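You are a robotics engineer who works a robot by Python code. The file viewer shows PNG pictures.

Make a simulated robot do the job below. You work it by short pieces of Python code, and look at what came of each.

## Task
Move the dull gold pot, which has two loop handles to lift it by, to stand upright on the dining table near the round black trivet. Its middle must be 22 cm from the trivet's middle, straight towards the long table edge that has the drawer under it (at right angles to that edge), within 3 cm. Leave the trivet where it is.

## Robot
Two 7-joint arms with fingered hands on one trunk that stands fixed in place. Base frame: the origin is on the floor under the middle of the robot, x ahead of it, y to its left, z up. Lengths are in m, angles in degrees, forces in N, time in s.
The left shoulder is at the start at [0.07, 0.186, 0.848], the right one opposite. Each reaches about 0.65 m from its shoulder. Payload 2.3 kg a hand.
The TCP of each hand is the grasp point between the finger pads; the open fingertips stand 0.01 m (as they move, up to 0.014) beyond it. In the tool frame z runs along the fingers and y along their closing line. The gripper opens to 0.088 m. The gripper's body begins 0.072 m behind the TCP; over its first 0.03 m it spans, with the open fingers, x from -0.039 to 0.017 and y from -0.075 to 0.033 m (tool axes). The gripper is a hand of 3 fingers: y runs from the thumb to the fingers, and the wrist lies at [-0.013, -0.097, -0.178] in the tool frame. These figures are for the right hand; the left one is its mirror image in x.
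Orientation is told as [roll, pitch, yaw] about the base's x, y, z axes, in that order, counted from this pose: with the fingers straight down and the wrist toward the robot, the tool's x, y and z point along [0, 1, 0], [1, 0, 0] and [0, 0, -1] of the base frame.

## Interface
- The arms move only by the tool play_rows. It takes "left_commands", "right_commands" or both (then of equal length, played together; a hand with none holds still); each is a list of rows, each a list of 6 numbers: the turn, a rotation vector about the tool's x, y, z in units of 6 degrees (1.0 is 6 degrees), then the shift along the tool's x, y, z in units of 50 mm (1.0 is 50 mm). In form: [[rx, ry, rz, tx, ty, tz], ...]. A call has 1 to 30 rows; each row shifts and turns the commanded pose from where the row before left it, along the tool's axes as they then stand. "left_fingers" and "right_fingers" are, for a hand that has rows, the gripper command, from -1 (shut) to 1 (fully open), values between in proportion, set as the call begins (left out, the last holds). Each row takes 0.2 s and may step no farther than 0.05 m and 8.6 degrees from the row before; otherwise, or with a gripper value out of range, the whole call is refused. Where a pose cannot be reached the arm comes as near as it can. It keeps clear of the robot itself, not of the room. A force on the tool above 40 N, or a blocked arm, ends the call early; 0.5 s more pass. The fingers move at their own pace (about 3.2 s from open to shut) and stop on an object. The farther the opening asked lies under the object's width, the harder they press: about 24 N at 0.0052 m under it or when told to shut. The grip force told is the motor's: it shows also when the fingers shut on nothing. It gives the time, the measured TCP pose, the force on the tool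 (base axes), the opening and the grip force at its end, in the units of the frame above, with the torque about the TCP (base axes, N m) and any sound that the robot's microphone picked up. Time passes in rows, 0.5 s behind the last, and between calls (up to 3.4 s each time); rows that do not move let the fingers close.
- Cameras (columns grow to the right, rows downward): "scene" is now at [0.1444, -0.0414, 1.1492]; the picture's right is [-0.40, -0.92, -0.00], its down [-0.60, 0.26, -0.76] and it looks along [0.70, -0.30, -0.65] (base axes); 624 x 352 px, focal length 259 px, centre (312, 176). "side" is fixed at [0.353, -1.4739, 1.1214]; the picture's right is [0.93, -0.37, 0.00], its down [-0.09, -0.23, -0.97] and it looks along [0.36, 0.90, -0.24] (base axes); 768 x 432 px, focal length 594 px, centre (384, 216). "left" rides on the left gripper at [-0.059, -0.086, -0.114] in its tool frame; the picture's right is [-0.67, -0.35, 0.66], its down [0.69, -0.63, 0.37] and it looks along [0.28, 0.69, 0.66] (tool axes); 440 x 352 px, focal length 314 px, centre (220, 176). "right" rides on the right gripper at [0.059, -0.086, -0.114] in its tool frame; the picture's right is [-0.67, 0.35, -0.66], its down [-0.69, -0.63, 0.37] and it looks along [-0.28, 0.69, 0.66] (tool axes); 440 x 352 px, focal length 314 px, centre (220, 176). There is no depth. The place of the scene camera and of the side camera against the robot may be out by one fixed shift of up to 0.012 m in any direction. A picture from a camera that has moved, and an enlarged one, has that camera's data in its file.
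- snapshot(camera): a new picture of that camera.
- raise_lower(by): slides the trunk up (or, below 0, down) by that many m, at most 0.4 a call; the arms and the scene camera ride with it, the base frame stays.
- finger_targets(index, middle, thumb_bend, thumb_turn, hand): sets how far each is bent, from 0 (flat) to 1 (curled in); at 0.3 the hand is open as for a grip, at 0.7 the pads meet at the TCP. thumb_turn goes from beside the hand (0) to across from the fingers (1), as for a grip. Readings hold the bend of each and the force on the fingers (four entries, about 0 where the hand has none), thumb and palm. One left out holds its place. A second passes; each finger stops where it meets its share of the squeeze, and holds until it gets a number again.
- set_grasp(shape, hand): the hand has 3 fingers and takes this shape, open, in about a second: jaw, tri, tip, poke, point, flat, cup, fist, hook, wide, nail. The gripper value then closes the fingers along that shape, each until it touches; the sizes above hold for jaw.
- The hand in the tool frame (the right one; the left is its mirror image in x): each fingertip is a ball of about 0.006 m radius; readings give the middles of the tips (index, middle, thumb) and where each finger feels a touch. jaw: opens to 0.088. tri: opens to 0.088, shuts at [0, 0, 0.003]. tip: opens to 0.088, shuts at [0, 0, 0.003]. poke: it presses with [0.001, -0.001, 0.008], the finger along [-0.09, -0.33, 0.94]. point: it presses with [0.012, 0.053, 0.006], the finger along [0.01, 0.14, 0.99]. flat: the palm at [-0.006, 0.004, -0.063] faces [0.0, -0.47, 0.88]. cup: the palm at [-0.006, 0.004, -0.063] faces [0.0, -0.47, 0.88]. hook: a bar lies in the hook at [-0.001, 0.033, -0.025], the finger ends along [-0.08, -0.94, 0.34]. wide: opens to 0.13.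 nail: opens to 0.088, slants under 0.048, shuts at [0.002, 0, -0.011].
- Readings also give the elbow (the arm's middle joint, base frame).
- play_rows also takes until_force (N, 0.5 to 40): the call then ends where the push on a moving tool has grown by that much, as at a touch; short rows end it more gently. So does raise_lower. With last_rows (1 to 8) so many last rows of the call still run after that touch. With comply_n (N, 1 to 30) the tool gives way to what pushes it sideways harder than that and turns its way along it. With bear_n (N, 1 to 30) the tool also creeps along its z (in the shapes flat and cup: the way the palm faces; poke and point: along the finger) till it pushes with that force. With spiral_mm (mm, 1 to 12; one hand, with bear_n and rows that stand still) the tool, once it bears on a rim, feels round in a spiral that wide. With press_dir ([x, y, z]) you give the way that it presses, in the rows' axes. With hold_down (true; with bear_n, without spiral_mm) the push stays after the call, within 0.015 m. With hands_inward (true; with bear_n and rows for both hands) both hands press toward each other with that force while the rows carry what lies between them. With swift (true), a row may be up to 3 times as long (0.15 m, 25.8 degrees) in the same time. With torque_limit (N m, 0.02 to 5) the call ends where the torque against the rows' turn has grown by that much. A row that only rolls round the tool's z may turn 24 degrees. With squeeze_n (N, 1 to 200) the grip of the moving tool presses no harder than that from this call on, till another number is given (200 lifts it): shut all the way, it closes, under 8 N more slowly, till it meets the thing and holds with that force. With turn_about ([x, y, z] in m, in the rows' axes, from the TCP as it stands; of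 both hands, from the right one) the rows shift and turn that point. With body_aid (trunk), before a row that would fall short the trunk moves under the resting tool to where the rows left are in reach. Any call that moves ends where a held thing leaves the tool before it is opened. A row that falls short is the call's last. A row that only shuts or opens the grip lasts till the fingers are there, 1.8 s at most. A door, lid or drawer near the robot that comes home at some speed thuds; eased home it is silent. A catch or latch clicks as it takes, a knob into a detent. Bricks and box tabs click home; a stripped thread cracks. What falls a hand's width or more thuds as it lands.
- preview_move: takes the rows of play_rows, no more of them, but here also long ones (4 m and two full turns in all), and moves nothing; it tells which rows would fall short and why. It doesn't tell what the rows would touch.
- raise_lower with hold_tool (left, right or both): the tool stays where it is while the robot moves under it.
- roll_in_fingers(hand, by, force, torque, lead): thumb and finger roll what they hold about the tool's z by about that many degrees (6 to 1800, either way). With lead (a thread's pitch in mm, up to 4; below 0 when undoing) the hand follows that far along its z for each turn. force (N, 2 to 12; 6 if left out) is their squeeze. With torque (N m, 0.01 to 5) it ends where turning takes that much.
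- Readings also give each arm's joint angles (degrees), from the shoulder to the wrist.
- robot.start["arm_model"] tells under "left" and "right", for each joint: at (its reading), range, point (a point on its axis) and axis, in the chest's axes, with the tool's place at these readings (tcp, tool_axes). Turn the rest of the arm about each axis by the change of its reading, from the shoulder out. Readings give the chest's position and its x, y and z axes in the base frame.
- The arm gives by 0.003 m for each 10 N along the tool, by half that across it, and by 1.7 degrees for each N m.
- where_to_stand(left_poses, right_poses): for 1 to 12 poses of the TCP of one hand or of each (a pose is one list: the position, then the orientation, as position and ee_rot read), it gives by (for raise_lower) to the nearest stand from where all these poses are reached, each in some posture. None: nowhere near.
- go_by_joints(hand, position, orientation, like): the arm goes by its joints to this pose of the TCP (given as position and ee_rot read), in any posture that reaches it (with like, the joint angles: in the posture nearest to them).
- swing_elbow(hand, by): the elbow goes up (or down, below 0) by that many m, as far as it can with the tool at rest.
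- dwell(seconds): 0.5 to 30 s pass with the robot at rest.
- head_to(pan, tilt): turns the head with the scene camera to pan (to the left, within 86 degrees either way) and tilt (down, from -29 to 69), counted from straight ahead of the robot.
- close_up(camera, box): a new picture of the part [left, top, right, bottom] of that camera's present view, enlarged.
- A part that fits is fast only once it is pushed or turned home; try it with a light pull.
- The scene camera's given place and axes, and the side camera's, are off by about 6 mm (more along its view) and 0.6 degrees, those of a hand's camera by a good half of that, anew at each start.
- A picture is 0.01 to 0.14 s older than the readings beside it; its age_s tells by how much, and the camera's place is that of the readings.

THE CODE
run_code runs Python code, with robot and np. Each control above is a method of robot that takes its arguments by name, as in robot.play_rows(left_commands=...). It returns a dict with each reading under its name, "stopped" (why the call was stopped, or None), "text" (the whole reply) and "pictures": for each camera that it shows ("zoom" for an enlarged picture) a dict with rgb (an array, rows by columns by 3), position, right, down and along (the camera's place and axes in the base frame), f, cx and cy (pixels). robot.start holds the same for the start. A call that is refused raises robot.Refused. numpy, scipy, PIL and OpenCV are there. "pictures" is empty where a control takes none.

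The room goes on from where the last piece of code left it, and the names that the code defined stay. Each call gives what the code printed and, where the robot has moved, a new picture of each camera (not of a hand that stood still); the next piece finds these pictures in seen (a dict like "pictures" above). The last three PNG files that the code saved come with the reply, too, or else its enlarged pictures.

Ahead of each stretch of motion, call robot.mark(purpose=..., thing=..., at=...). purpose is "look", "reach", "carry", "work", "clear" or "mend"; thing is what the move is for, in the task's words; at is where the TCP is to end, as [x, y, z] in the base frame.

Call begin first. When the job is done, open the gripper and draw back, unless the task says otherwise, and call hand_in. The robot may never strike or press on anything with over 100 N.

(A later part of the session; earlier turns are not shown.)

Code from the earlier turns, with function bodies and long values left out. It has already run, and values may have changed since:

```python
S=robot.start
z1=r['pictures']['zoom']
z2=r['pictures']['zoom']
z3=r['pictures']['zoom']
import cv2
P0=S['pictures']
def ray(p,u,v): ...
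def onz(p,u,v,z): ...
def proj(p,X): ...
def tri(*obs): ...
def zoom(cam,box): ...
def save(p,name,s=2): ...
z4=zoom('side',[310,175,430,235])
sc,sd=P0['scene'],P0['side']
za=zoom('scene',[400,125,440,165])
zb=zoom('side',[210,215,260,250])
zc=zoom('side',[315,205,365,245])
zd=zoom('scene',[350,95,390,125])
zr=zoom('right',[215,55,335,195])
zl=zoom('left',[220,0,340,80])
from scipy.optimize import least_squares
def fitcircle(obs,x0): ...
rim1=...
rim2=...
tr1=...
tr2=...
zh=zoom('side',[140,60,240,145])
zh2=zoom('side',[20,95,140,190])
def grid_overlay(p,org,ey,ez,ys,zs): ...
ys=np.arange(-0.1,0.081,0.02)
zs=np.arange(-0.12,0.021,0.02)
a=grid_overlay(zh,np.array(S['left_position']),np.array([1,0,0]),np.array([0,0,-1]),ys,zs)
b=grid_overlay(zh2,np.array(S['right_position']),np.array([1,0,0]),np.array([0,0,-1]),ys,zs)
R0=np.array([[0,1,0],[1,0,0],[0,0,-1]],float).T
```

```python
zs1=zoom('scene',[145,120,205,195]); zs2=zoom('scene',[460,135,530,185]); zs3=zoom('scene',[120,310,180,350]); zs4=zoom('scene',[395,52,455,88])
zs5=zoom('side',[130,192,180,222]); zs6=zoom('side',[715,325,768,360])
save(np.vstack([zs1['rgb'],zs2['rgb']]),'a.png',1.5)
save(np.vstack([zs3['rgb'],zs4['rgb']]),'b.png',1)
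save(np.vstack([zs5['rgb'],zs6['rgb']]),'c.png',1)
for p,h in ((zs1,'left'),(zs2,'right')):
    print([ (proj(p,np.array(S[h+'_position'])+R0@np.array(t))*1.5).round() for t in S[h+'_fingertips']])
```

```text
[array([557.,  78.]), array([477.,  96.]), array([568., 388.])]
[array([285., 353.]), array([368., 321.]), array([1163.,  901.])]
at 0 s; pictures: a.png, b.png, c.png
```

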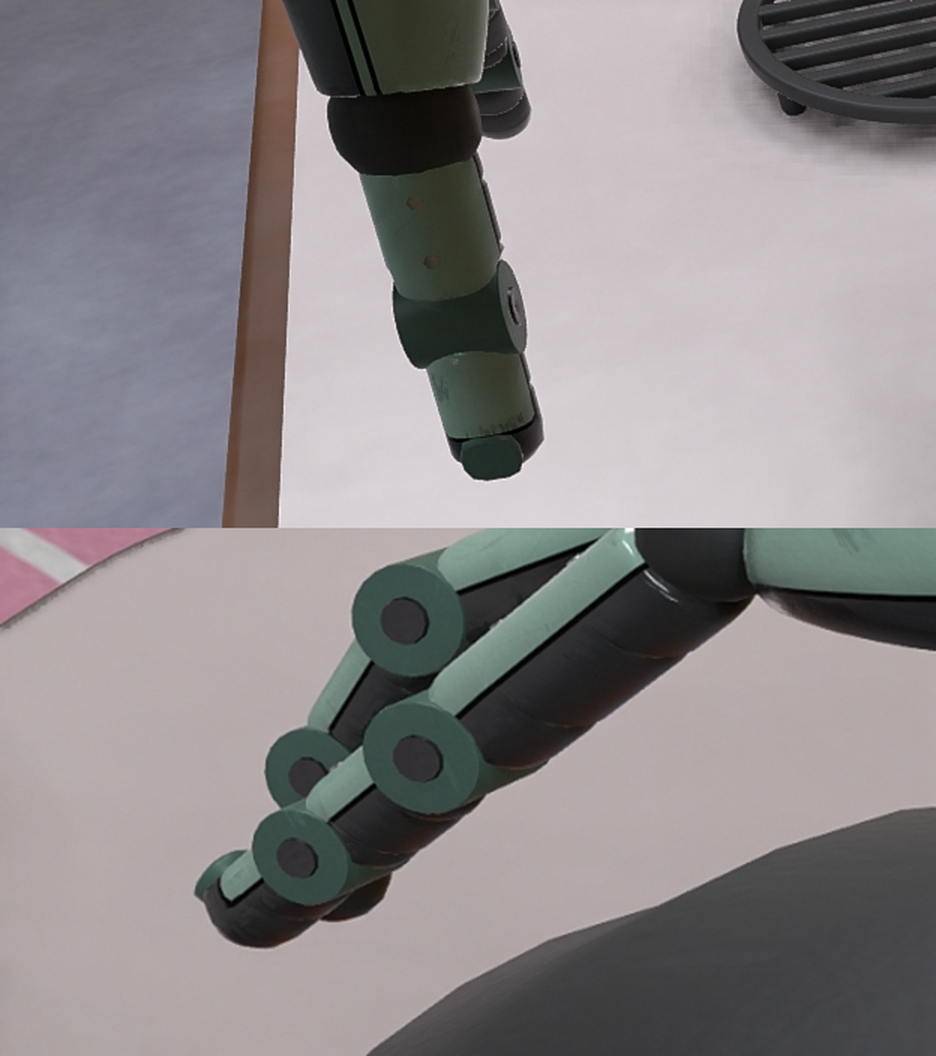

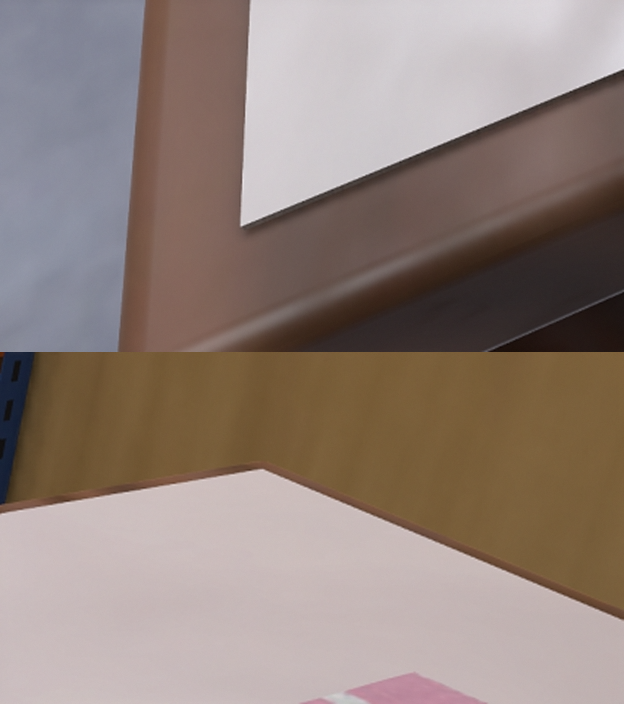

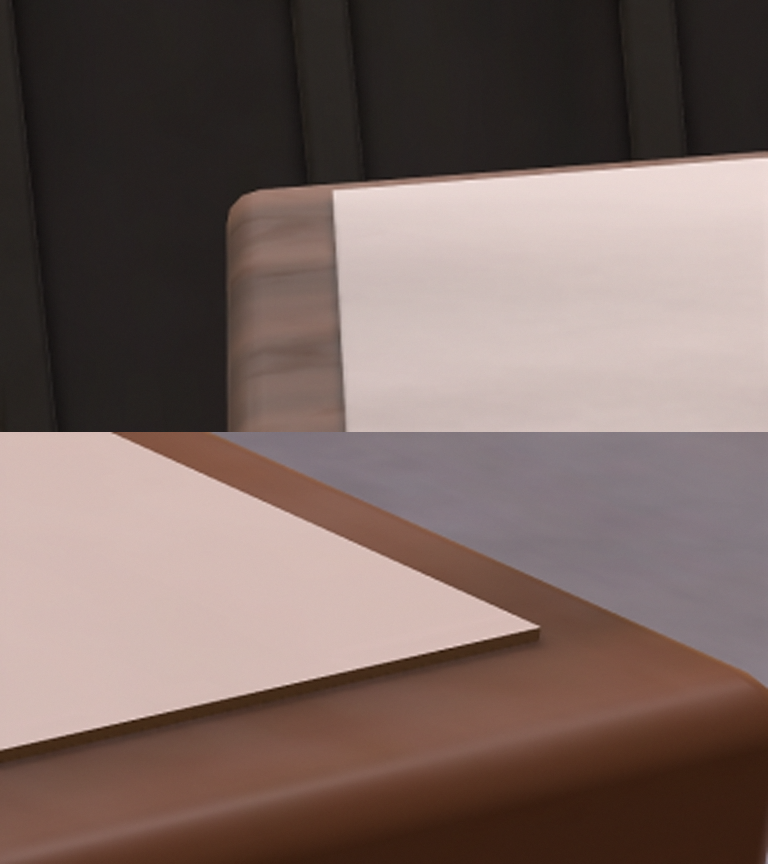

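```python
from scipy.spatial.transform import Rotation as Rot
def corr(p,c):
    A=np.stack([p['right'],p['down'],p['along']],1)
    q=dict(p); q['position']=np.array(p['position'])+A@c[:3]
    B=A@Rot.from_rotvec(c[3:]).as_matrix(); q['right'],q['down'],q['along']=B.T
    return q
def Rof(rpy): return Rot.from_euler('xyz',rpy,degrees=True).as_matrix()@R0
def tips(r,h): return [np.array(r[h+'_position'])+Rof(r[h+'_ee_rot'])@np.array(t) for t in r[h+'_fingertips']]
tl,tr_=tips(S,'left'),tips(S,'right')
zl2=zoom('left',[130,60,200,116])
known=[('side',zh,514/2,731/2,tl[2]),('side',zh,962/2,719/2,tl[0]),('side',zh2,465/2,737/2,tr_[2]),('side',zh2,1055/2,718/2,tr_[1]),
 ('scene',zs1,496/1.5,430/1.5,tl[2]),('scene',zs1,499/1.5,112/1.5,tl[0]),('scene',zs2,258/1.5,(903-528)/1.5,tr_[0]),('scene',zs2,336/1.5,(876-528)/1.5,tr_[1]),
 ('right',zr,184/1.5,409/1.5,tr_[0]),('right',zr,245/1.5,475/1.5,tr_[1]),('left',P0['left'],210.5,165.5,tl[0]),('left',P0['left'],195.5,182,tl[1])]
ptobs=[('scene',zs3,241,226,'c0'),('side',zs5,333,191,'c0'),('scene',zs4,262,468-352,'c2'),('side',zs6,540,627-432,'c2'),('side',z4,627,93,'c1'),('left',P0['left'],156,85.5,'c1'),
 ('scene',za,267/1.5,306/1.5,'nrl'),('side',zb,430,213,'nrl'),('scene',za,512/1.5,233/1.5,'nrr'),('side',zb,482,306,'nrr'),
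 ('scene',za,445/1.5,365/1.5,'ncl'),('side',zb,205,203,'ncl'),('scene',za,628/1.5,303/1.5,'ncr'),('side',zb,228,275,'ncr'),
 ('scene',zd,302/1.5,(768-528)/1.5,'fcl'),('side',zc,425,597-432,'fcl'),('scene',zd,500/1.5,(722-528)/1.5,'fcr'),('side',zc,478,648-432,'fcr'),('side',zc,319,710-432,'frr')]
rim3=[(u/1.5,v/1.5) for u,v in [(253,130),(262,90),(285,63),(315,56),(360,68),(400,96),(450,152),(480,200),(262,200),(278,260)]]
tr3=[((u-660)/1.5,v/1.5) for u,v in [(825,0),(770,85),(730,165),(712,250),(730,325),(790,353),(850,352),(950,312),(1050,247),(1150,150),(1210,65)]]
bot1=[(183,236),(215,262),(260,279),(310,284),(360,277)]
bot2=[(232,326),(270,347),(330,359),(400,360),(470,349),(530,328)]
circ=[('scene',z1,rim1,'rim'),('side',z2,rim2,'rim'),('right',zr,rim3,'rim'),('scene',z3,tr1,'tr'),('side',z4,tr2,'tr'),('left',zl,tr3,'tr'),('scene',z1,bot1,'bot'),('side',z2,bot2,'bot')]
lines=[('scene',sc,468,202,0),('side',sd,164,431,0),('right',P0['right'],0,69,0),('right',P0['right'],225,272,0),('right',zr,495/1.5,0,1),('right',zr,628/1.5,183/1.5,1),('scene',z3,0,74,1),('left',P0['left'],248,281,2)]
cams=['scene','side','right','left']
def unpack(x):
    C={c:x[6*i:6*i+6] for i,c in enumerate(cams)}
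    m=dict(zip('tz tx ty tyaw tw tl px py pyaw rr rz br hu hv hz ru rv rzz qx qy qz qr'.split(),x[24:]))
    return C,m
def model(m):
    e=np.array([np.cos(m['tyaw']),np.sin(m['tyaw']),0]);f=np.array([-e[1],e[0],0]);c0=np.array([m['tx'],m['ty'],m['tz']])
    D={'c0':c0,'c1':c0+e*m['tw'],'c2':c0+e*m['tw']-f*m['tl'],'e':e,'f':f}
    a=np.array([np.cos(m['pyaw']),np.sin(m['pyaw']),0]);b=np.array([-a[1],a[0],0]);c=np.array([m['px'],m['py'],0]);Z=np.array([0,0,1.])
    for n,s in (('n',-1),('f',1)):
        for l,t in (('l',1),('r',-1)):
            D[n+'c'+l]=c+a*s*m['hu']+b*t*m['hv']+Z*m['hz']; D[n+'r'+l]=c+a*s*m['ru']+b*t*m['rv']+Z*m['rzz']
    return D
def perr(p,u,v,X):
    return (proj(p,X)-[u,v])/p['f']*((X-p['position'])@p['along'])
def res(x):
    C,m=unpack(x);D=model(m);o=[]
    for c in cams:
        s=1 if c in('scene','side') else .55
        o+=list(C[c][:3]/(.007*s))+list(C[c][3:]/(np.radians(.6)*s))
    for c,p,u,v,X in known: o+=list(perr(corr(p,C[c]),u,v,X)/.001)
    for c,p,u,v,k in ptobs: o+=list(perr(corr(p,C[c]),u,v,D[k])/.001)
    for c,p,pts,k in circ:
        q=corr(p,C[c]); cx,cy,cz,r={'rim':(m['px'],m['py'],m['rz'],m['rr']),'bot':(m['px'],m['py'],m['tz']+.001,m['br']),'tr':(m['qx'],m['qy'],m['qz'],m['qr'])}[k]
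        for u,v in pts:
            X=onz(q,u,v,cz); o.append((np.hypot(X[0]-cx,X[1]-cy)-r)/.002)
    for c,p,u,v,k in lines:
        X=onz(corr(p,C[c]),u,v,m['tz'])-D['c0']
        o.append([X@D['e'],X@D['e']-m['tw'],X@D['f']][k]/.003)
    return np.array(o)
x0=np.r_[np.zeros(24),.77,.343,.11,0,.72,1.09,.572,-.437,0,.09,.844,.072,.115,.019,.836,.082,.026,.83,.833,-.132,.79,.09]
sol=least_squares(res,x0,loss='soft_l1');C,m=unpack(sol.x)
print({k:round(v,4) for k,v in m.items()});print({c:(C[c][:3].round(4),np.degrees(C[c][3:]).round(2)) for c in cams});print(np.round(sol.fun,1))
print(np.sqrt(np.diag(np.linalg.inv(sol.jac.T@sol.jac)))[24:].round(4))
```

```text
{'tz': np.float64(0.7721), 'tx': np.float64(0.3508), 'ty': np.float64(0.1048), 'tyaw': np.float64(-0.0013), 'tw': np.float64(0.7088), 'tl': np.float64(1.0948), 'px': np.float64(0.5751), 'py': np.float64(-0.4519), 'pyaw': np.float64(-0.0035), 'rr': np.float64(0.0899), 'rz': np.float64(0.8405), 'br': np.float64(0.0693), 'hu': np.float64(0.1127), 'hv': np.float64(0.0183), 'hz': np.float64(0.8323), 'ru': np.float64(0.0807), 'rv': np.float64(0.026), 'rzz': np.float64(0.8262), 'qx': np.float64(0.8393), 'qy': np.float64(-0.15), 'qz': np.float64(0.7897), 'qr': np.float64(0.0898)}
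{'scene': (array([ 0.004 , -0.0043,  0.0062]), array([0.11, 0.5 , 0.57])), 'side': (array([0.0056, 0.0049, 0.0065]), array([-0.1 , -0.06, -0.21])), 'right': (array([-0.0012, -0.0012,  0.0044]), array([-0.29, -0.06, -0.03])), 'left': (array([-0.002 , -0.0008,  0.002 ]), array([ 0.11, -0.12,  0.04]))}
[ 0.6 -0.6  0.9  0.2  0.8  0.9  0.8  0.7  0.9 -0.2 -0.1 -0.4 -0.3 -0.3
  1.1 -0.9 -0.2 -0.1 -0.5 -0.2  0.5  0.3 -0.4  0.1 -0.9 -0.2  0.7  0.
 -0.1  0.2 -0.3  0.4  1.  -0.2 -0.2 -0.9 -0.8  0.1 -0.2 -0.8 -0.4  0.4
 -0.2 -0.2  0.1  0.1 -0.2  0.1 -0.1  0.2 -0.3 -0.5 -0.1 -0.1 -0.1  0.6
  0.1  0.1 -0.3 -0.4  0.2 -0.2 -0.2 -0.2  0.2  0.1  0.   0.2  0.5  0.2
 -0.   0.4 -0.3  1.4  1.1 -0.2  0.  -0.7 -1.  -0.   0.5 -0.3  1.1 -0.
 -0.4  0.3 -0.4 -0.6 -0.5 -0.2  0.4 -0.8 -0.7  0.1  0.2 -0.3 -0.1 -0.5
 -0.6 -0.7 -0.1  0.2  1.8  0.6  0.2  0.3  0.1  0.2  0.1  1.7  1.7 -0.2
  0.  -0.2 -0.3 -0.2  0.6  0.9  0.  -1.5 -0.2  0.9 -0.  -0.3 -0.4 -0.4
  0.2  0.5 -0.4 -0.3  0.3 -1.1 -1.1  0.4  0.7 -0.1 -0.1  0.4  0.6 -0.2
 -1.  -0.6  0.1  1.2  0.1 -0.6 -0.2 -0.4  1.7 -0.1  0.1  0.1  0.6 -0.2
 -0.1 -0.5  0.2  0.9  1.2  0.3 -0.3 -0.6 -1.  -0.   0.9  0.   0.5  0.7
 -0.3 -0.2 -0.4 -0.2 -0.6 -0.8  0.2  0.1  0.6  0.6]
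[0.0012 0.0012 0.0014 0.0029 0.0029 0.004  0.0015 0.0013 0.0058 0.0006
 0.0008 0.0013 0.0007 0.0006 0.0009 0.0006 0.0008 0.0009 0.0022 0.0014
 0.001  0.0005]
at 0 s; pictures: 029_zoom.png
```

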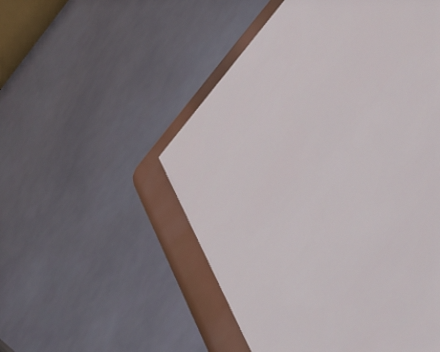

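```python
AM=S['arm_model']['right']
def fk(q):
    p=np.array(AM['tcp']);R=np.array(AM['tool_axes']).T; el=np.array(AM['point'][3])
    for i in range(6,-1,-1):
        a=np.array(AM['axis'][i]);a/=np.linalg.norm(a);Q=Rot.from_rotvec(a*np.radians(q[i]-AM['at'][i])).as_matrix();o=np.array(AM['point'][i])
        p=o+Q@(p-o);R=Q@R
        if i<3: el=o+Q@(el-o)
    return p,R,el
lo,hi=np.array(AM['range']).T
def ik(p,R,q0,dz):
    ch=np.array(S['chest position'])+[0,0,dz]
    def f(q):
        a,B,_=fk(q);return np.r_[(a+ch-p)*1000,np.degrees(Rot.from_matrix(B@R.T).as_rotvec())*3,(q-q0)*.02]
    s=least_squares(f,np.clip(q0,lo+1.01,hi-1.01),bounds=(lo+1,hi-1));return s.x,np.linalg.norm(s.fun[:6]),fk(s.x)[2]+ch
def Rup(phi,yaw=0):
    s,c=np.sin(np.radians(phi)),np.cos(np.radians(phi))
    return Rot.from_euler('z',yaw,degrees=True).as_matrix()@np.array([[0,-1,0],[-c,0,-s],[s,0,-c]]).T
def rpy(R): return Rot.from_matrix(R@R0.T).as_euler('xyz',degrees=True)
bar=np.array([0.460,-0.4515,0.8326]); Rg=Rup(45)
pg=bar-Rg@np.array([0,-0.0175,-0.0235]); ppre=pg-0.065*np.array([np.sin(np.radians(48)),0,-np.cos(np.radians(48))])
pl=pg+[0.6193-0.5751,-0.150+0.4519,0]
print(pg,ppre,pl,rpy(Rg))
print(robot.where_to_stand(right_poses=[list(p)+list(rpy(Rg)) for p in (ppre,pg,pg+[0.005,0,0],pg+[0,0,.04],pl+[0,0,.04],pl)])['text'])
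def turnpath(p0,p1,sign,n):
    out=[]
    for t in np.linspace(0,1,n+1)[1:]:
        R=Rot.from_euler('y',-45*t,degrees=True).as_matrix()@Rot.from_euler('z',sign*180*t,degrees=True).as_matrix()@R0
        out.append((p0+(p1-p0)*t,R))
    return out
for dz in (.15,):
  for sign in (1,-1):
    q=np.array(AM['at']);print(dz,sign)
    for p,R in turnpath(np.array(S['right_position'])+[0,0,dz],ppre,sign,10)+[(pg,Rg),(pg+[0,0,.04],Rg),((pg+pl)/2+[0,0,.04],Rg),(pl,Rg)]:
        q,e,el=ik(p,R,q,dz);print(q.round(),round(e,1),el.round(2))
```

```text
[ 0.46424264 -0.4515      0.80360862] [ 0.41593823 -0.4515      0.84710211] [ 0.50844264 -0.1496      0.80360862] [  0.  45. 180.]
by: None
0.15 1
[ 158.   -3.  -89.   93. -118.  100.   76.] 0.0 [ 0.16 -0.2   1.21]
[ 158.    6.  -82.   89. -119.  101.   60.] 0.0 [ 0.16 -0.23  1.21]
[ 156.   14.  -74.   81. -121.  103.   46.] 0.0 [ 0.16 -0.26  1.19]
[ 152.   22.  -68.   72. -125.  105.   32.] 0.0 [ 0.17 -0.29  1.17]
[ 146.   27.  -61.   62. -129.  107.   17.] 0.0 [ 0.19 -0.31  1.15]
[ 139.   30.  -56.   55. -133.  106.    3.] 0.0 [ 0.2  -0.32  1.13]
[ 134.   30.  -52.   51. -138.  102.  -13.] 0.0 [ 0.22 -0.32  1.12]
[ 131.   27.  -50.   54. -142.   92.  -30.] 0.0 [ 0.23 -0.31  1.12]
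[ 130.   23.  -48.   61. -145.   78.  -45.] 0.0 [ 0.24 -0.29  1.12]
[ 130.   20.  -45.   71. -146.   59.  -60.] 0.0 [ 0.24 -0.28  1.12]
[ 112.   24.  -39.   48. -143.   63.  -52.] 0.0 [ 0.27 -0.29  1.06]
[ 117.   23.  -42.   46. -145.   69.  -50.] 0.0 [ 0.26 -0.29  1.08]
[ 126.   -5.  -35.   76. -139.   56.  -40.] 0.0 [ 0.27 -0.18  1.12]
[ 122.  -22.  -20.   72. -143.   50.  -14.] 0.0 [ 0.26 -0.11  1.09]
0.15 -1
[ 150.  -18. -100.  108. -112.   88.  101.] 0.0 [ 0.18 -0.14  1.19]
[ 139.  -22. -105.  118. -103.   81.  112.] 0.0 [ 0.21 -0.12  1.17]
[ 118.  -22. -116.  124.  -91.   85.  127.] 0.0 [ 0.26 -0.12  1.11]
[ 104.  -22. -121.  125.  -85.   84.  150.] 0.0 [ 0.28 -0.12  1.06]
[  98.  -22. -118.  123.  -85.   80.  171.] 7.0 [ 0.29 -0.12  1.04]
[168.   3. -33. 115. -39. -29. 115.] 0.1 [ 0.14 -0.21  1.22]
[160.   8. -32. 106. -30. -35. 124.] 0.0 [ 0.16 -0.23  1.2 ]
[154.  16. -31.  95. -21. -41. 131.] 0.0 [ 0.18 -0.26  1.18]
[148.  25. -28.  84. -13. -47. 137.] 0.0 [ 0.2  -0.29  1.16]
[141.  35. -23.  71.  -5. -54. 142.] 0.0 [ 0.2  -0.32  1.13]
[118.  35. -13.  48.   1. -59. 142.] 0.0 [ 0.24 -0.32  1.07]
[124.  34. -15.  46.  -0. -65. 143.] 0.0 [ 0.24 -0.32  1.08]
[133.  11. -12.  76.   5. -49. 161.] 0.0 [ 0.25 -0.23  1.14]
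[123. -18. -14.  72.  28. -48. 171.] 0.0 [ 0.27 -0.12  1.1 ]
at 0 s; pictures: scene, side
```

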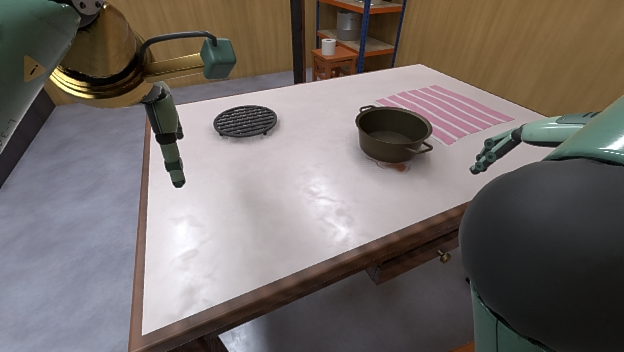

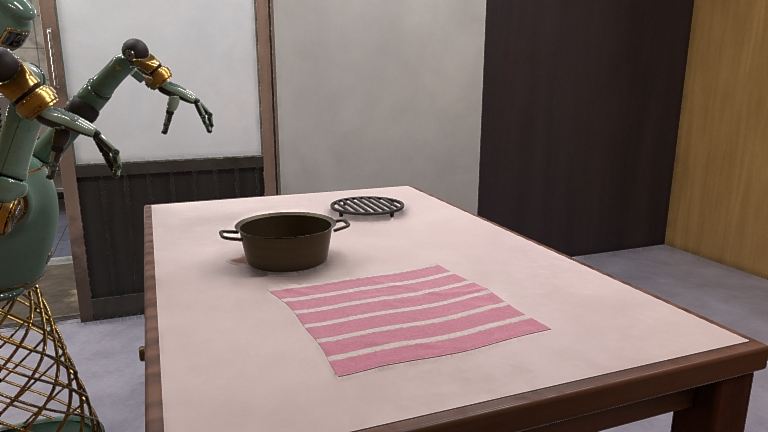

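```python
for phi in (45,50,55,60):
    Rq=Rup(phi);p=bar-Rq@np.array([0,-0.0175,-0.0235])
    print(phi,[robot.where_to_stand(right_poses=[[float(v) for v in list(x)+list(rpy(Rq))]])['text'] for x in (ppre,p,p+[0,0,.04],p+pl-pg,p+pl-pg+[0,0,.04])])
def rows_from(p,R,path):
    rows=[]
    for p1,R1 in path:
        rows.append([float(v) for v in np.r_[np.degrees(Rot.from_matrix(R.T@R1).as_rotvec())/6,R.T@(p1-p)/0.05]]);p,R=p1,R1
    return rows
p0=np.array(S['right_position']);Rs=Rof(S['right_ee_rot'])
dzv=np.array([0,0,.15])
path=turnpath(p0,ppre-dzv,1,24)+[(x-dzv,Rg) for x in (pg,pg+[0,0,.04],(pg+pl)/2+[0,0,.04],pl+[0,0,.04],pl)]
print(robot.preview_move(right_commands=rows_from(p0,Rs,path))['text'])
```

```text
45 ['by: 0.2', 'by: None', 'by: None', 'by: 0.1', 'by: 0.2']
50 ['by: 0.2', 'by: 0.1', 'by: 0.2', 'by: 0.1', 'by: 0.2']
55 ['by: 0.2', 'by: 0.1', 'by: 0.2', 'by: 0.1', 'by: 0.2']
60 ['by: 0.1', 'by: 0.1', 'by: 0.2', 'by: 0.1', 'by: 0.1']
every row is in reach
right fingertips at the last pose, as now bent (base frame): [[0.474, -0.154, 0.618], [0.474, -0.14, 0.616], [0.543, -0.149, 0.688]]
at 0 s; pictures: scene, side
```

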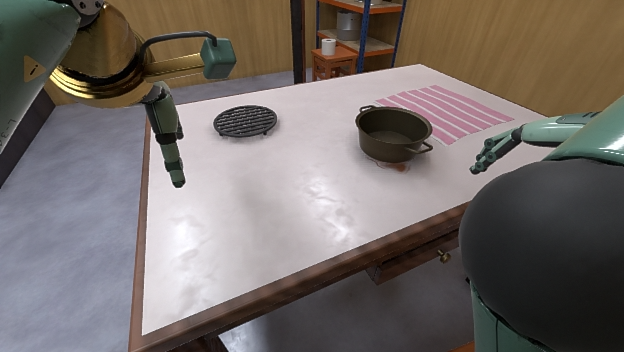

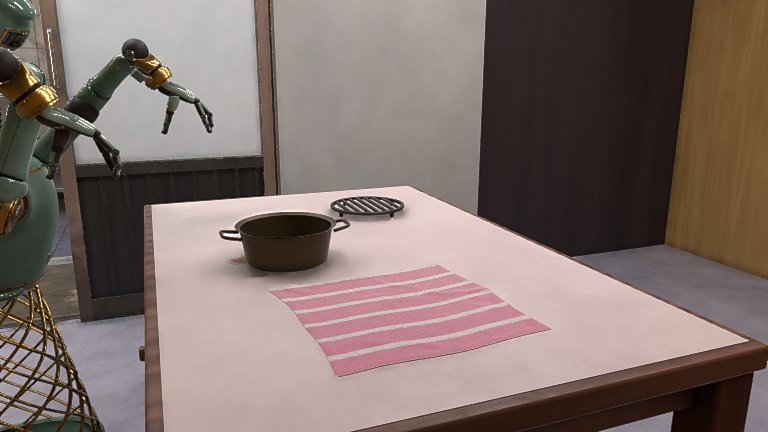

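```python
def prof(n,a=3,b=3):
    w=np.ones(n)
    for i in range(a): w[i]=min(w[i],(i+1)/(a+1))
    for i in range(b): w[n-1-i]=min(w[n-1-i],(i+1)/(b+1))
    return np.cumsum(w)/w.sum()
def show(r):
    print('stopped',r['stopped'],'t',r['t'])
    for k in r:
        if k.startswith('right_') or k.startswith('chest p') or 'sound' in k: print('  ',k,r[k])
robot.mark(purpose='reach',thing='dull gold pot (near loop handle)',at=[float(v) for v in pg])
r=robot.raise_lower(by=0.15); show(r)
p0=np.array(r['right_position']);Rs=Rof(r['right_ee_rot'])
path=[(p0+(ppre-p0)*t,Rot.from_euler('y',-45*t,degrees=True).as_matrix()@Rot.from_euler('z',180*t,degrees=True).as_matrix()@R0) for t in prof(26)]
rows=rows_from(p0,Rs,path)
pv=robot.preview_move(right_commands=rows+rows_from(ppre,Rg,[(pg,Rg),(pg+[.008,0,0],Rg)]));print(pv['text'])
if 'every row is in reach' in pv['text']:
    r=robot.play_rows(right_commands=rows,right_fingers=0.07); show(r); cp,cR=ppre.copy(),Rg.copy()
```

```text
stopped None t 2.3
   right_position [0.2521, -0.354, 1.0865]
   right_ee_rot [0.1, 0.2, 0.0]
   right_ft_force [0.8, -0.1, 0.0]
   right_torque [0.01, 0.05, 0.02]
   right_width 0.0876
   right_grip_force 0.0
   right_shape jaw
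   right_bend [0.3, 0.3, 0.3, 0.97]
   right_finger forces [0.0, 0.1, 0.0, 0.0, 0.0, 0.1]
   right_fingertips [[0.005, 0.0492, 0.0032], [-0.0094, 0.0493, 0.0027], [0.0002, -0.0504, 0.0016]]
   right_joint angles [156.8, -11.9, -97.4, 95.2, -120.6, 99.8, 92.1]
   right_elbow [0.1576, -0.1613, 1.2094]
   chest position [0.0046, -0.0011, 0.9991]
every row is in reach
right fingertips at the last pose, as now bent (base frame): [[0.438, -0.457, 0.768], [0.438, -0.443, 0.766], [0.507, -0.452, 0.839]]
stopped None t 8.4
   right_position [0.4148, -0.4523, 0.847]
   right_ee_rot [0.2, 45.1, -179.7]
   right_ft_force [0.4, 0.0, 0.2]
   right_torque [0.02, -0.01, 0.02]
   right_width 0.0466
   right_grip_force 0.1
   right_shape jaw
   right_bend [0.48, 0.49, 0.49, 1.0]
   right_finger forces [0.0, 0.0, 0.0, 0.0, 0.1, 0.0]
   right_fingertips [[0.0049, 0.0293, 0.0036], [-0.0094, 0.0293, 0.0039], [-0.0011, -0.0295, 0.0016]]
   right_joint angles [128.5, 16.6, -50.2, 73.6, -138.7, 59.6, -65.5]
   right_elbow [0.2454, -0.2682, 1.1197]
   chest position [0.0043, -0.0024, 0.9982]
at 8 s; pictures: scene, right, left, side
```

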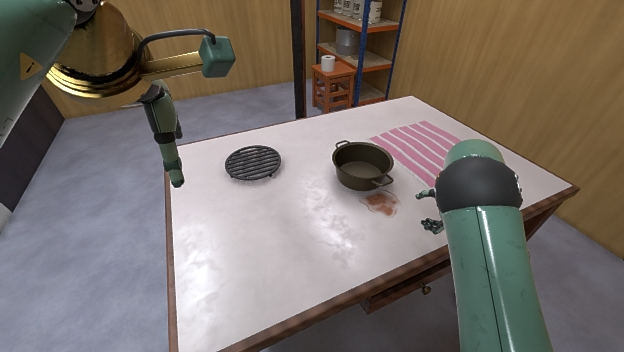

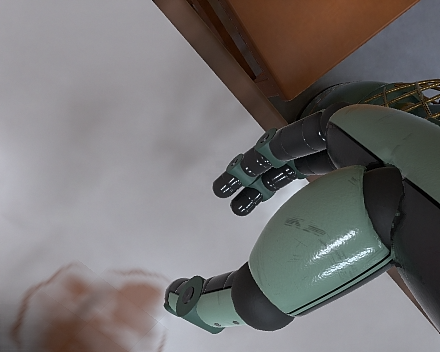

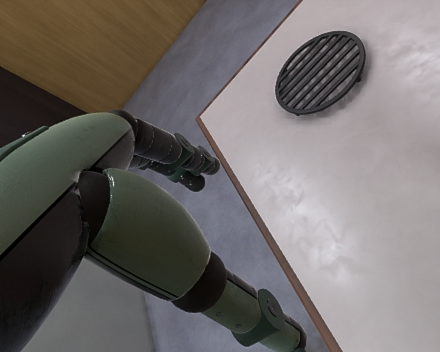

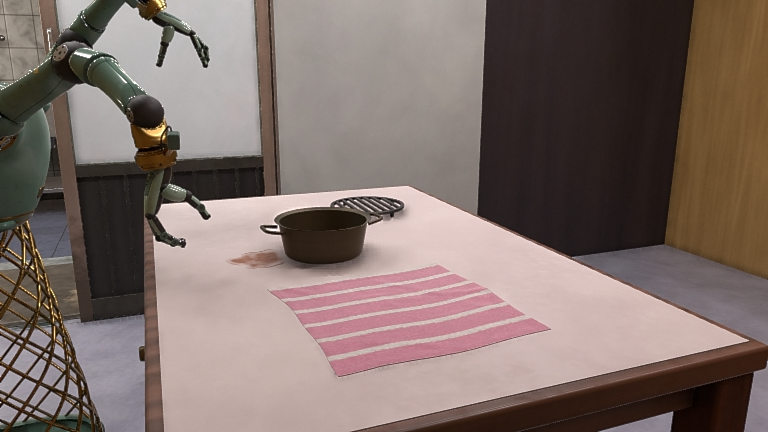

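```python
print(r['text'])
r1=r;P1=dict(seen)
y1=zoom('scene',[320,130,450,240]); y2=zoom('side',[245,185,405,275]); y3=zoom('scene',[325,135,405,195])
save(y1,'a.png',2);save(y2,'b.png',2);save(y3,'c.png',2)
```

```text
t: 8.4
left_position: [0.4456, -0.004, 1.1184]
left_ee_rot: [0.1, 0.2, 0.0]
left_ft_force: [-0.3, -0.7, -0.4]
left_torque: [0.02, -0.01, 0.02]
left_width: 0.0874
left_grip_force: 0.1
left_shape: jaw
left_bend: [0.3, 0.3, 0.3, 0.97]
left_finger forces: [0.0, 0.0, 0.0, 0.1, 0.0, 0.0]
left_fingertips: [[-0.0051, 0.0495, 0.0014], [0.0095, 0.0505, 0.0023], [-0.0007, -0.0499, 0.001]]
left_joint angles: [139.8, -12.2, 79.7, 23.2, 106.8, 96.3, -144.7]
left_elbow: [0.2141, 0.1145, 1.1641]
right_position: [0.4148, -0.4523, 0.847]
right_ee_rot: [0.2, 45.1, -179.7]
right_ft_force: [0.4, 0.0, 0.2]
right_torque: [0.02, -0.01, 0.02]
right_width: 0.0466
right_grip_force: 0.1
right_shape: jaw
right_bend: [0.48, 0.49, 0.49, 1.0]
right_finger forces: [0.0, 0.0, 0.0, 0.0, 0.1, 0.0]
right_fingertips: [[0.0049, 0.0293, 0.0036], [-0.0094, 0.0293, 0.0039], [-0.0011, -0.0295, 0.0016]]
right_joint angles: [128.5, 16.6, -50.2, 73.6, -138.7, 59.6, -65.5]
right_elbow: [0.2454, -0.2682, 1.1197]
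right joints allow a turn about the tool's z of: [290.0, -90.0]
trunk travel left (down, up): [-0.556, 0.284]
chest position: [0.0043, -0.0024, 0.9982]
chest axes: [[1.0, 0.0, -0.005], [0.0, 1.0, 0.0029], [0.005, -0.0029, 1.0]]
head pan, tilt: [-23.5, 40.5]
at 8 s; pictures: a.png, b.png, c.png
```

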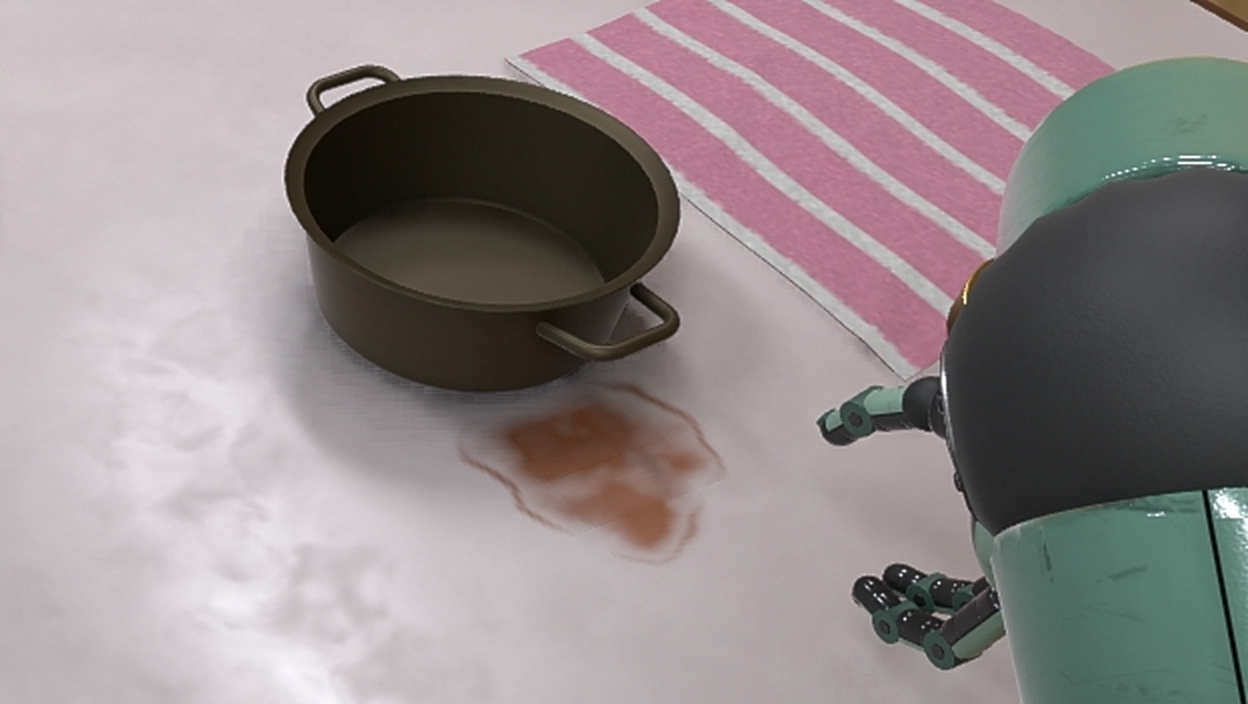

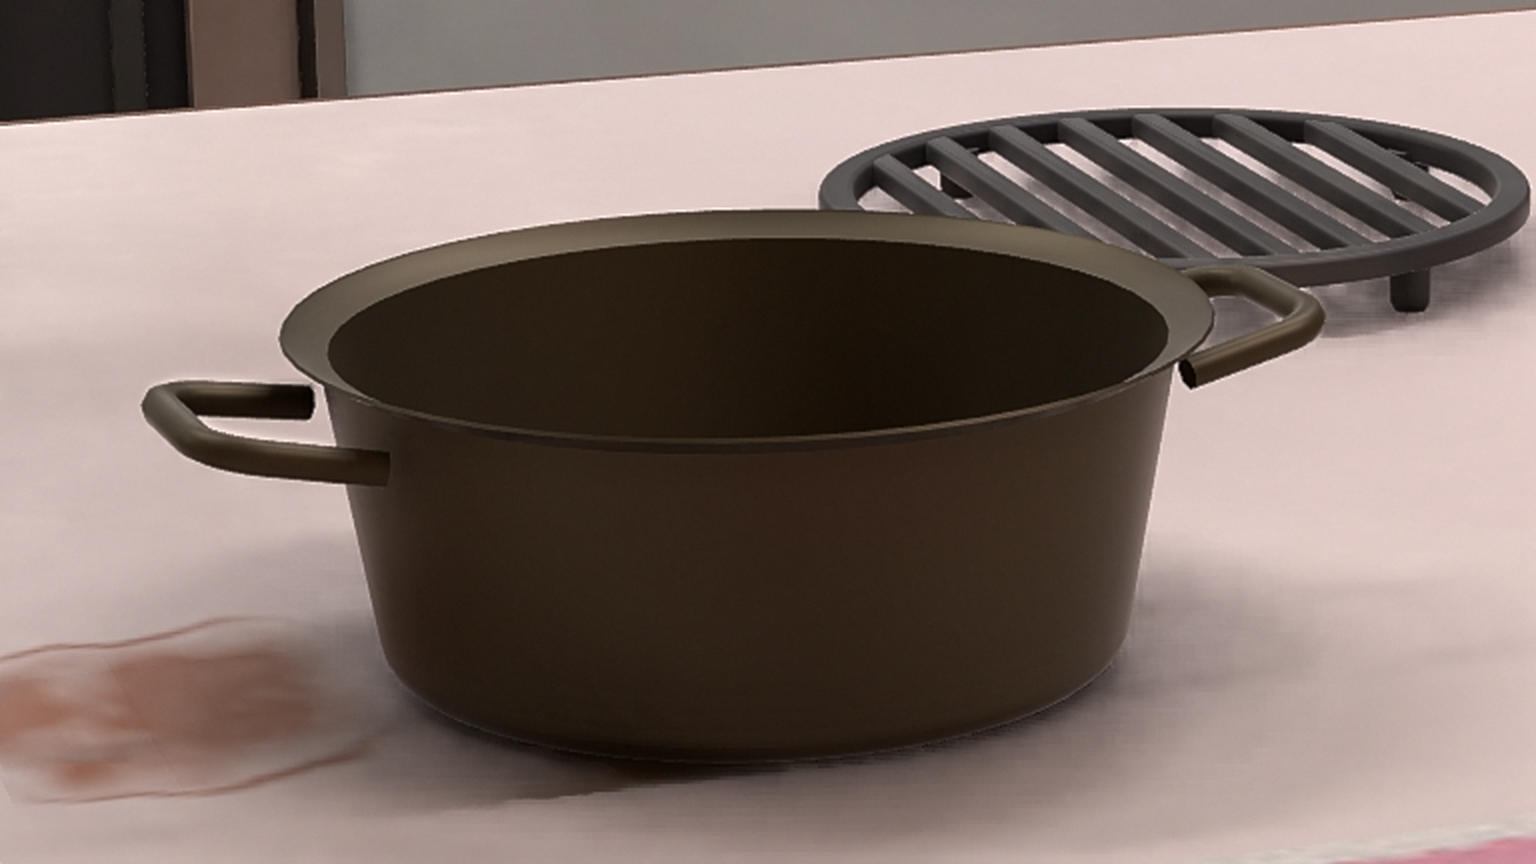

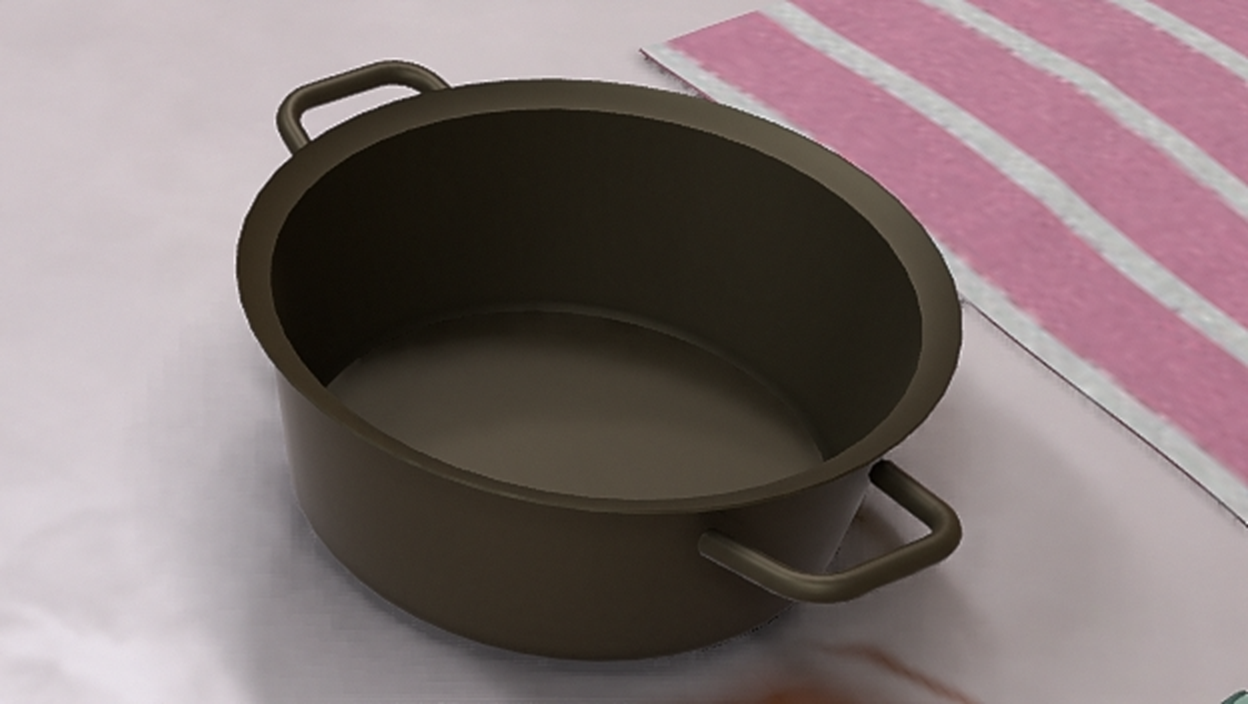

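```python
def fitpot(obs,x0,full=False):
    loc=model({**m,'px':0,'py':0,'pyaw':0})
    def X(x,k):
        v=loc[k]-[0,0,m['tz']]
        if full: return x[:3]+Rot.from_euler('xyz',x[3:]).apply(v)
        return np.array([x[0],x[1],m['tz']])+Rot.from_euler('z',x[2]).apply(v)
    def f(x): return np.concatenate([perr(corr(p,C[c]),u,v,X(x,k)) for c,p,u,v,k in obs])*1000
    s=least_squares(f,x0);return s.x,s.fun.round(1)
obs=[('scene',y3,705/2,543/2,'nrl'),('scene',y3,879/2,472/2,'nrr'),('scene',y3,825/2,590/2,'ncl'),('scene',y3,948/2,535/2,'ncr'),('scene',y3,290/2,108/2,'fcl'),('scene',y3,398/2,71/2,'fcr'),
('side',y2,311/2,402/2,'nrl'),('side',y2,389/2,469/2,'nrr'),('side',y2,160/2,397/2,'ncl'),('side',y2,200/2,446/2,'ncr'),('side',y2,1187/2,373/2,'frr'),('side',y2,1310/2,319/2,'fcr'),('side',y2,1243/2,280/2,'fcl')]
x,e=fitpot(obs,[.66,-.43,0]);print(x,e)
t1=tips(r1,'right');print([ (proj(corr(y1,C['scene']),t)*2).round() for t in t1])
pc=x[:2];bar=np.array([pc[0]-.115*np.cos(x[2]),pc[1]-.115*np.sin(x[2]),.8326]);print(bar)
q1=np.array(r1['right_joint angles'])
for phi in (45,55,60,65,70,75,80,90):
    Rq=Rup(phi);p=bar-Rq@np.array([0,-0.0175,-0.0235])
    w=p+Rq@np.array([-.013,-.097,-.178])
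    q,e,el=ik(p,Rq,q1,.15);print(phi,w.round(3),np.hypot(w[0]-.071,w[1]+.1865).round(3),q.round(),round(e,1),robot.preview_move(right_commands=rows_from(cp,cR,[(p,Rq)]))['text'].split('\n')[0])
y4=zoom('side',[120,160,240,260]);save(y4,'a.png',2)
```

```text
[ 0.64858974 -0.43508139  0.07170757] [-0.  -0.6 -0.3 -0.2  0.   0.5  0.4  1.3 -0.7 -1.3  0.1 -0.8 -0.2  0.1
 -0.3  0.1 -1.1  0.5  0.8  0.3 -0.2  0.3  1.3 -0.1 -0.7 -0.4]
[array([901., 581.]), array([871., 594.]), array([843., 432.])]
[ 0.53388527 -0.4433207   0.8326    ]
45 [ 0.481 -0.43   0.998] 0.477 [  94.   27.  -43.   12. -133.   72.  -36.] 23.5 right hand would fall short: row 1 (row 1: the arm is stretched; short by 0.043 m and 0.0 degrees; no clear posture reaches the last pose from here; it does with the tool turned by [0.0, -30.0, 0.0] degrees about the base axes; with body_aid the robot looks for a place from which the rows are in reach)
55 [ 0.453 -0.43   0.986] 0.453 [  93.   29.  -40.   12. -129.   67.  -39.] 8.0 right hand would fall short: row 1 (row 1: the arm is stretched; short by 0.017 m and 1.0 degrees; no clear posture reaches the last pose from here; it does with the tool turned by [0.0, -30.0, 0.0] degrees about the base axes; with body_aid the robot looks for a place from which the rows are in reach)
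60 [ 0.44  -0.43   0.979] 0.442 [  93.   29.  -38.   14. -128.   64.  -43.] 0.7 every row is in reach
65 [ 0.427 -0.43   0.97 ] 0.432 [ 102.   26.  -35.   35. -125.   52.  -56.] 0.0 every row is in reach
70 [ 0.416 -0.43   0.96 ] 0.422 [ 106.   26.  -31.   44. -121.   44.  -65.] 0.0 every row is in reach
75 [ 0.405 -0.43   0.949] 0.414 [ 109.   28.  -26.   51. -116.   38.  -76.] 0.0 every row is in reach
80 [ 0.396 -0.43   0.938] 0.406 [ 111.   31.  -20.   55. -111.   33.  -87.] 0.0 every row is in reach
90 [ 0.379 -0.43   0.912] 0.393 [ 109.   31.  -22.   61.  -80.   36. -114.] 0.0 every row is in reach
at 8 s; pictures: scene, side, a.png
```

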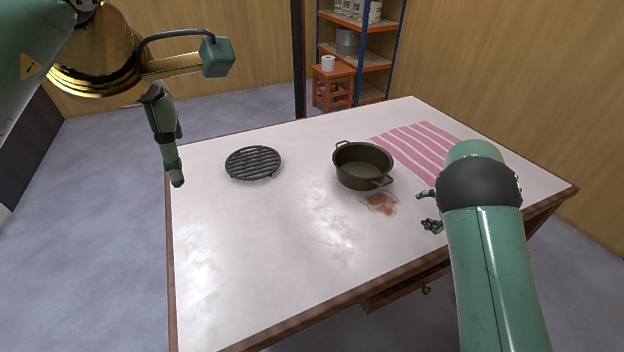

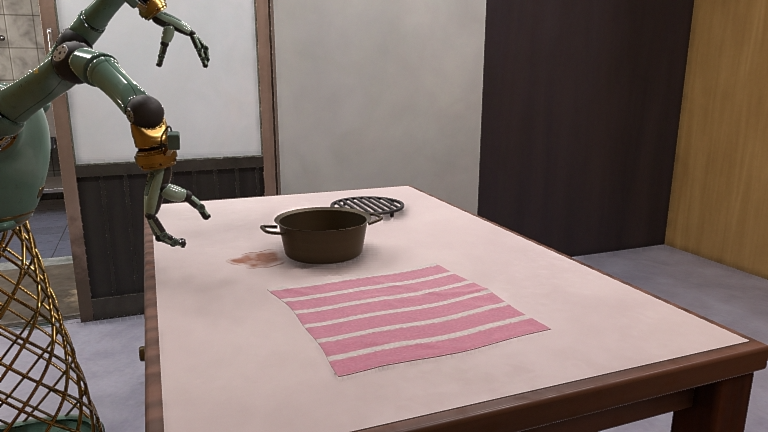

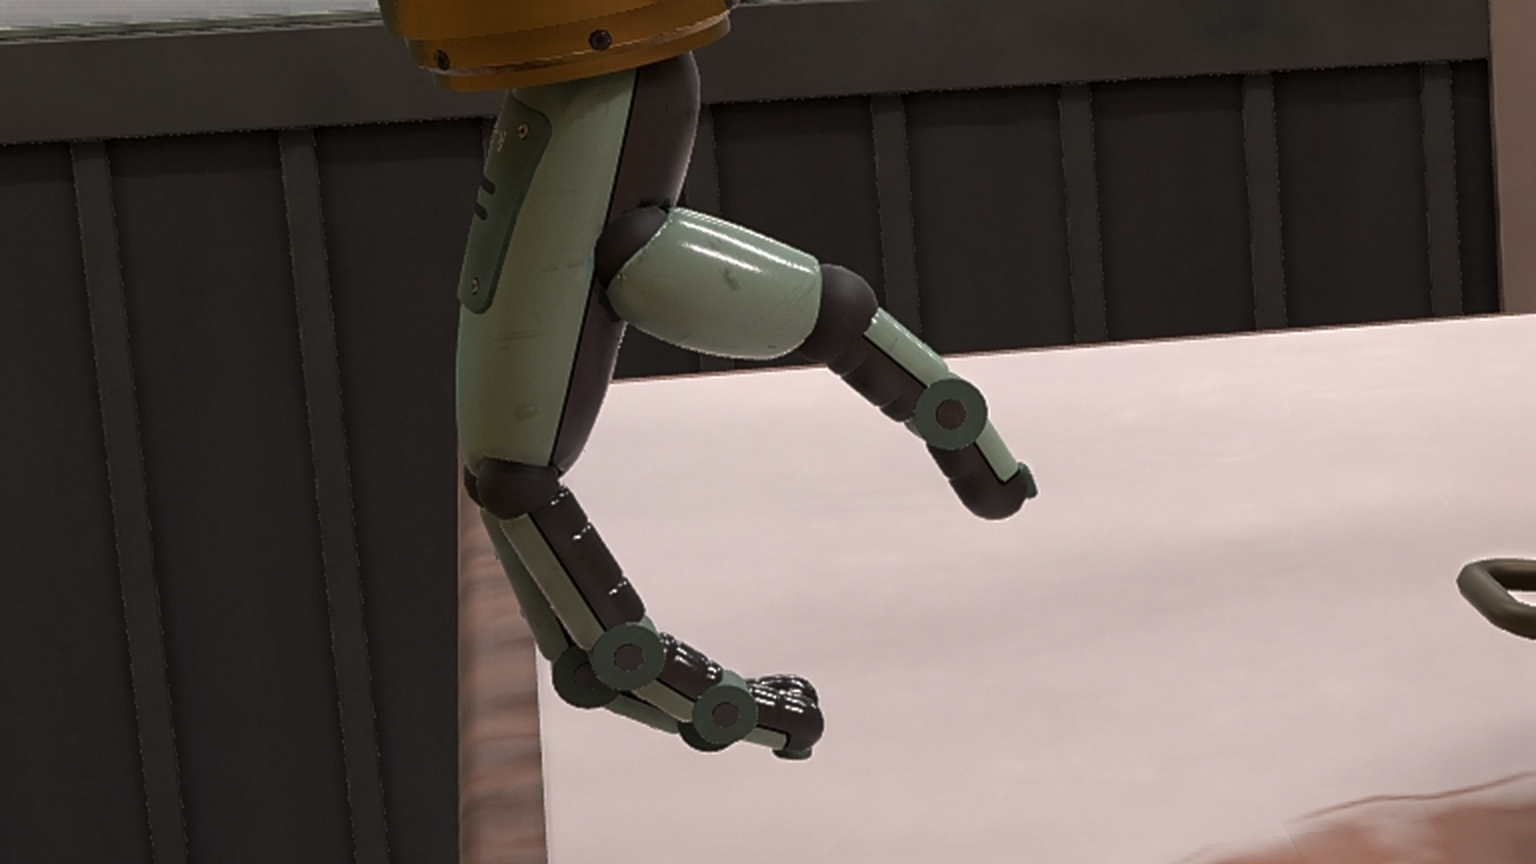

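```python
def intool(r,cam,p,u,v,xt):
    o,d=ray(corr(p,C[cam]),u,v);R=Rof(r['right_ee_rot']);o=R.T@(o-np.array(r['right_position']));d=R.T@d
    return (o+d*(xt-o[0])/d[0])
J={}
for n,u,v,xt in [('tCMC',640,255,.008),('tMCP',835,315,.004),('tIP',950,412,.009),('tTip',992,485,-.001),('iMCP',515,485,.011),('iPIP',628,656,.015),('iDIP',724,713,.013),('iTip',793,722,.005),('mPIP',585,676,-.005),('mDIP',712,718,-.004),('nail',1032,495,-.001)]:
    J[n]=intool(r1,'side',y4,u/2,v/2,xt);print(n,(J[n]*1000).round(1))
print('open')
for n,u,v,xt in [('tMCP',522,485,.004),('tIP',483,644,-.006),('tTip',465,737,0),('mMCP',880,352,-.016),('iPIP',961,537,.001),('iDIP',1017,641,.0),('mPIP',1047,526,-.02),('mDIP',1071,655,-.017),('mTip',1055,718,-.009)]:
    print(n,(intool(S,'side',zh2,u/2,v/2,xt)*1000).round(1))
print(1000*((np.array(r1['right_position'])-y4['position'])@y4['along'])/y4['f']/2,'mm per px')
save(P1['right'],'a.png',3)
```

```text
tCMC [  8.  -24.5 -77.5]
tMCP [  4.  -38.  -42.6]
tIP [  9.  -37.8 -15. ]
tTip [ -1.  -30.7   2.8]
iMCP [ 11.   23.1 -66.3]
iPIP [ 15.   35.2 -30.1]
iDIP [13.  33.4 -8.9]
iTip [ 5.  28.2  3.9]
mPIP [ -5.   46.8 -29.6]
mDIP [-4.  38.6 -6.3]
nail [ -1. -34.  10.]
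open
tMCP [  4.  -36.2 -44. ]
tIP [ -6.  -44.6 -16.5]
tTip [  0.  -50.3   1.4]
mMCP [-16.   27.2 -68.2]
iPIP [  1.   36.2 -31.3]
iDIP [  0.   43.9 -11.2]
mPIP [-20.   52.2 -35.4]
mDIP [-17.   53.8 -10.6]
mTip [-9.  49.5  2.4]
0.19693336973904904 mm per px
at 8 s; pictures: a.png
```

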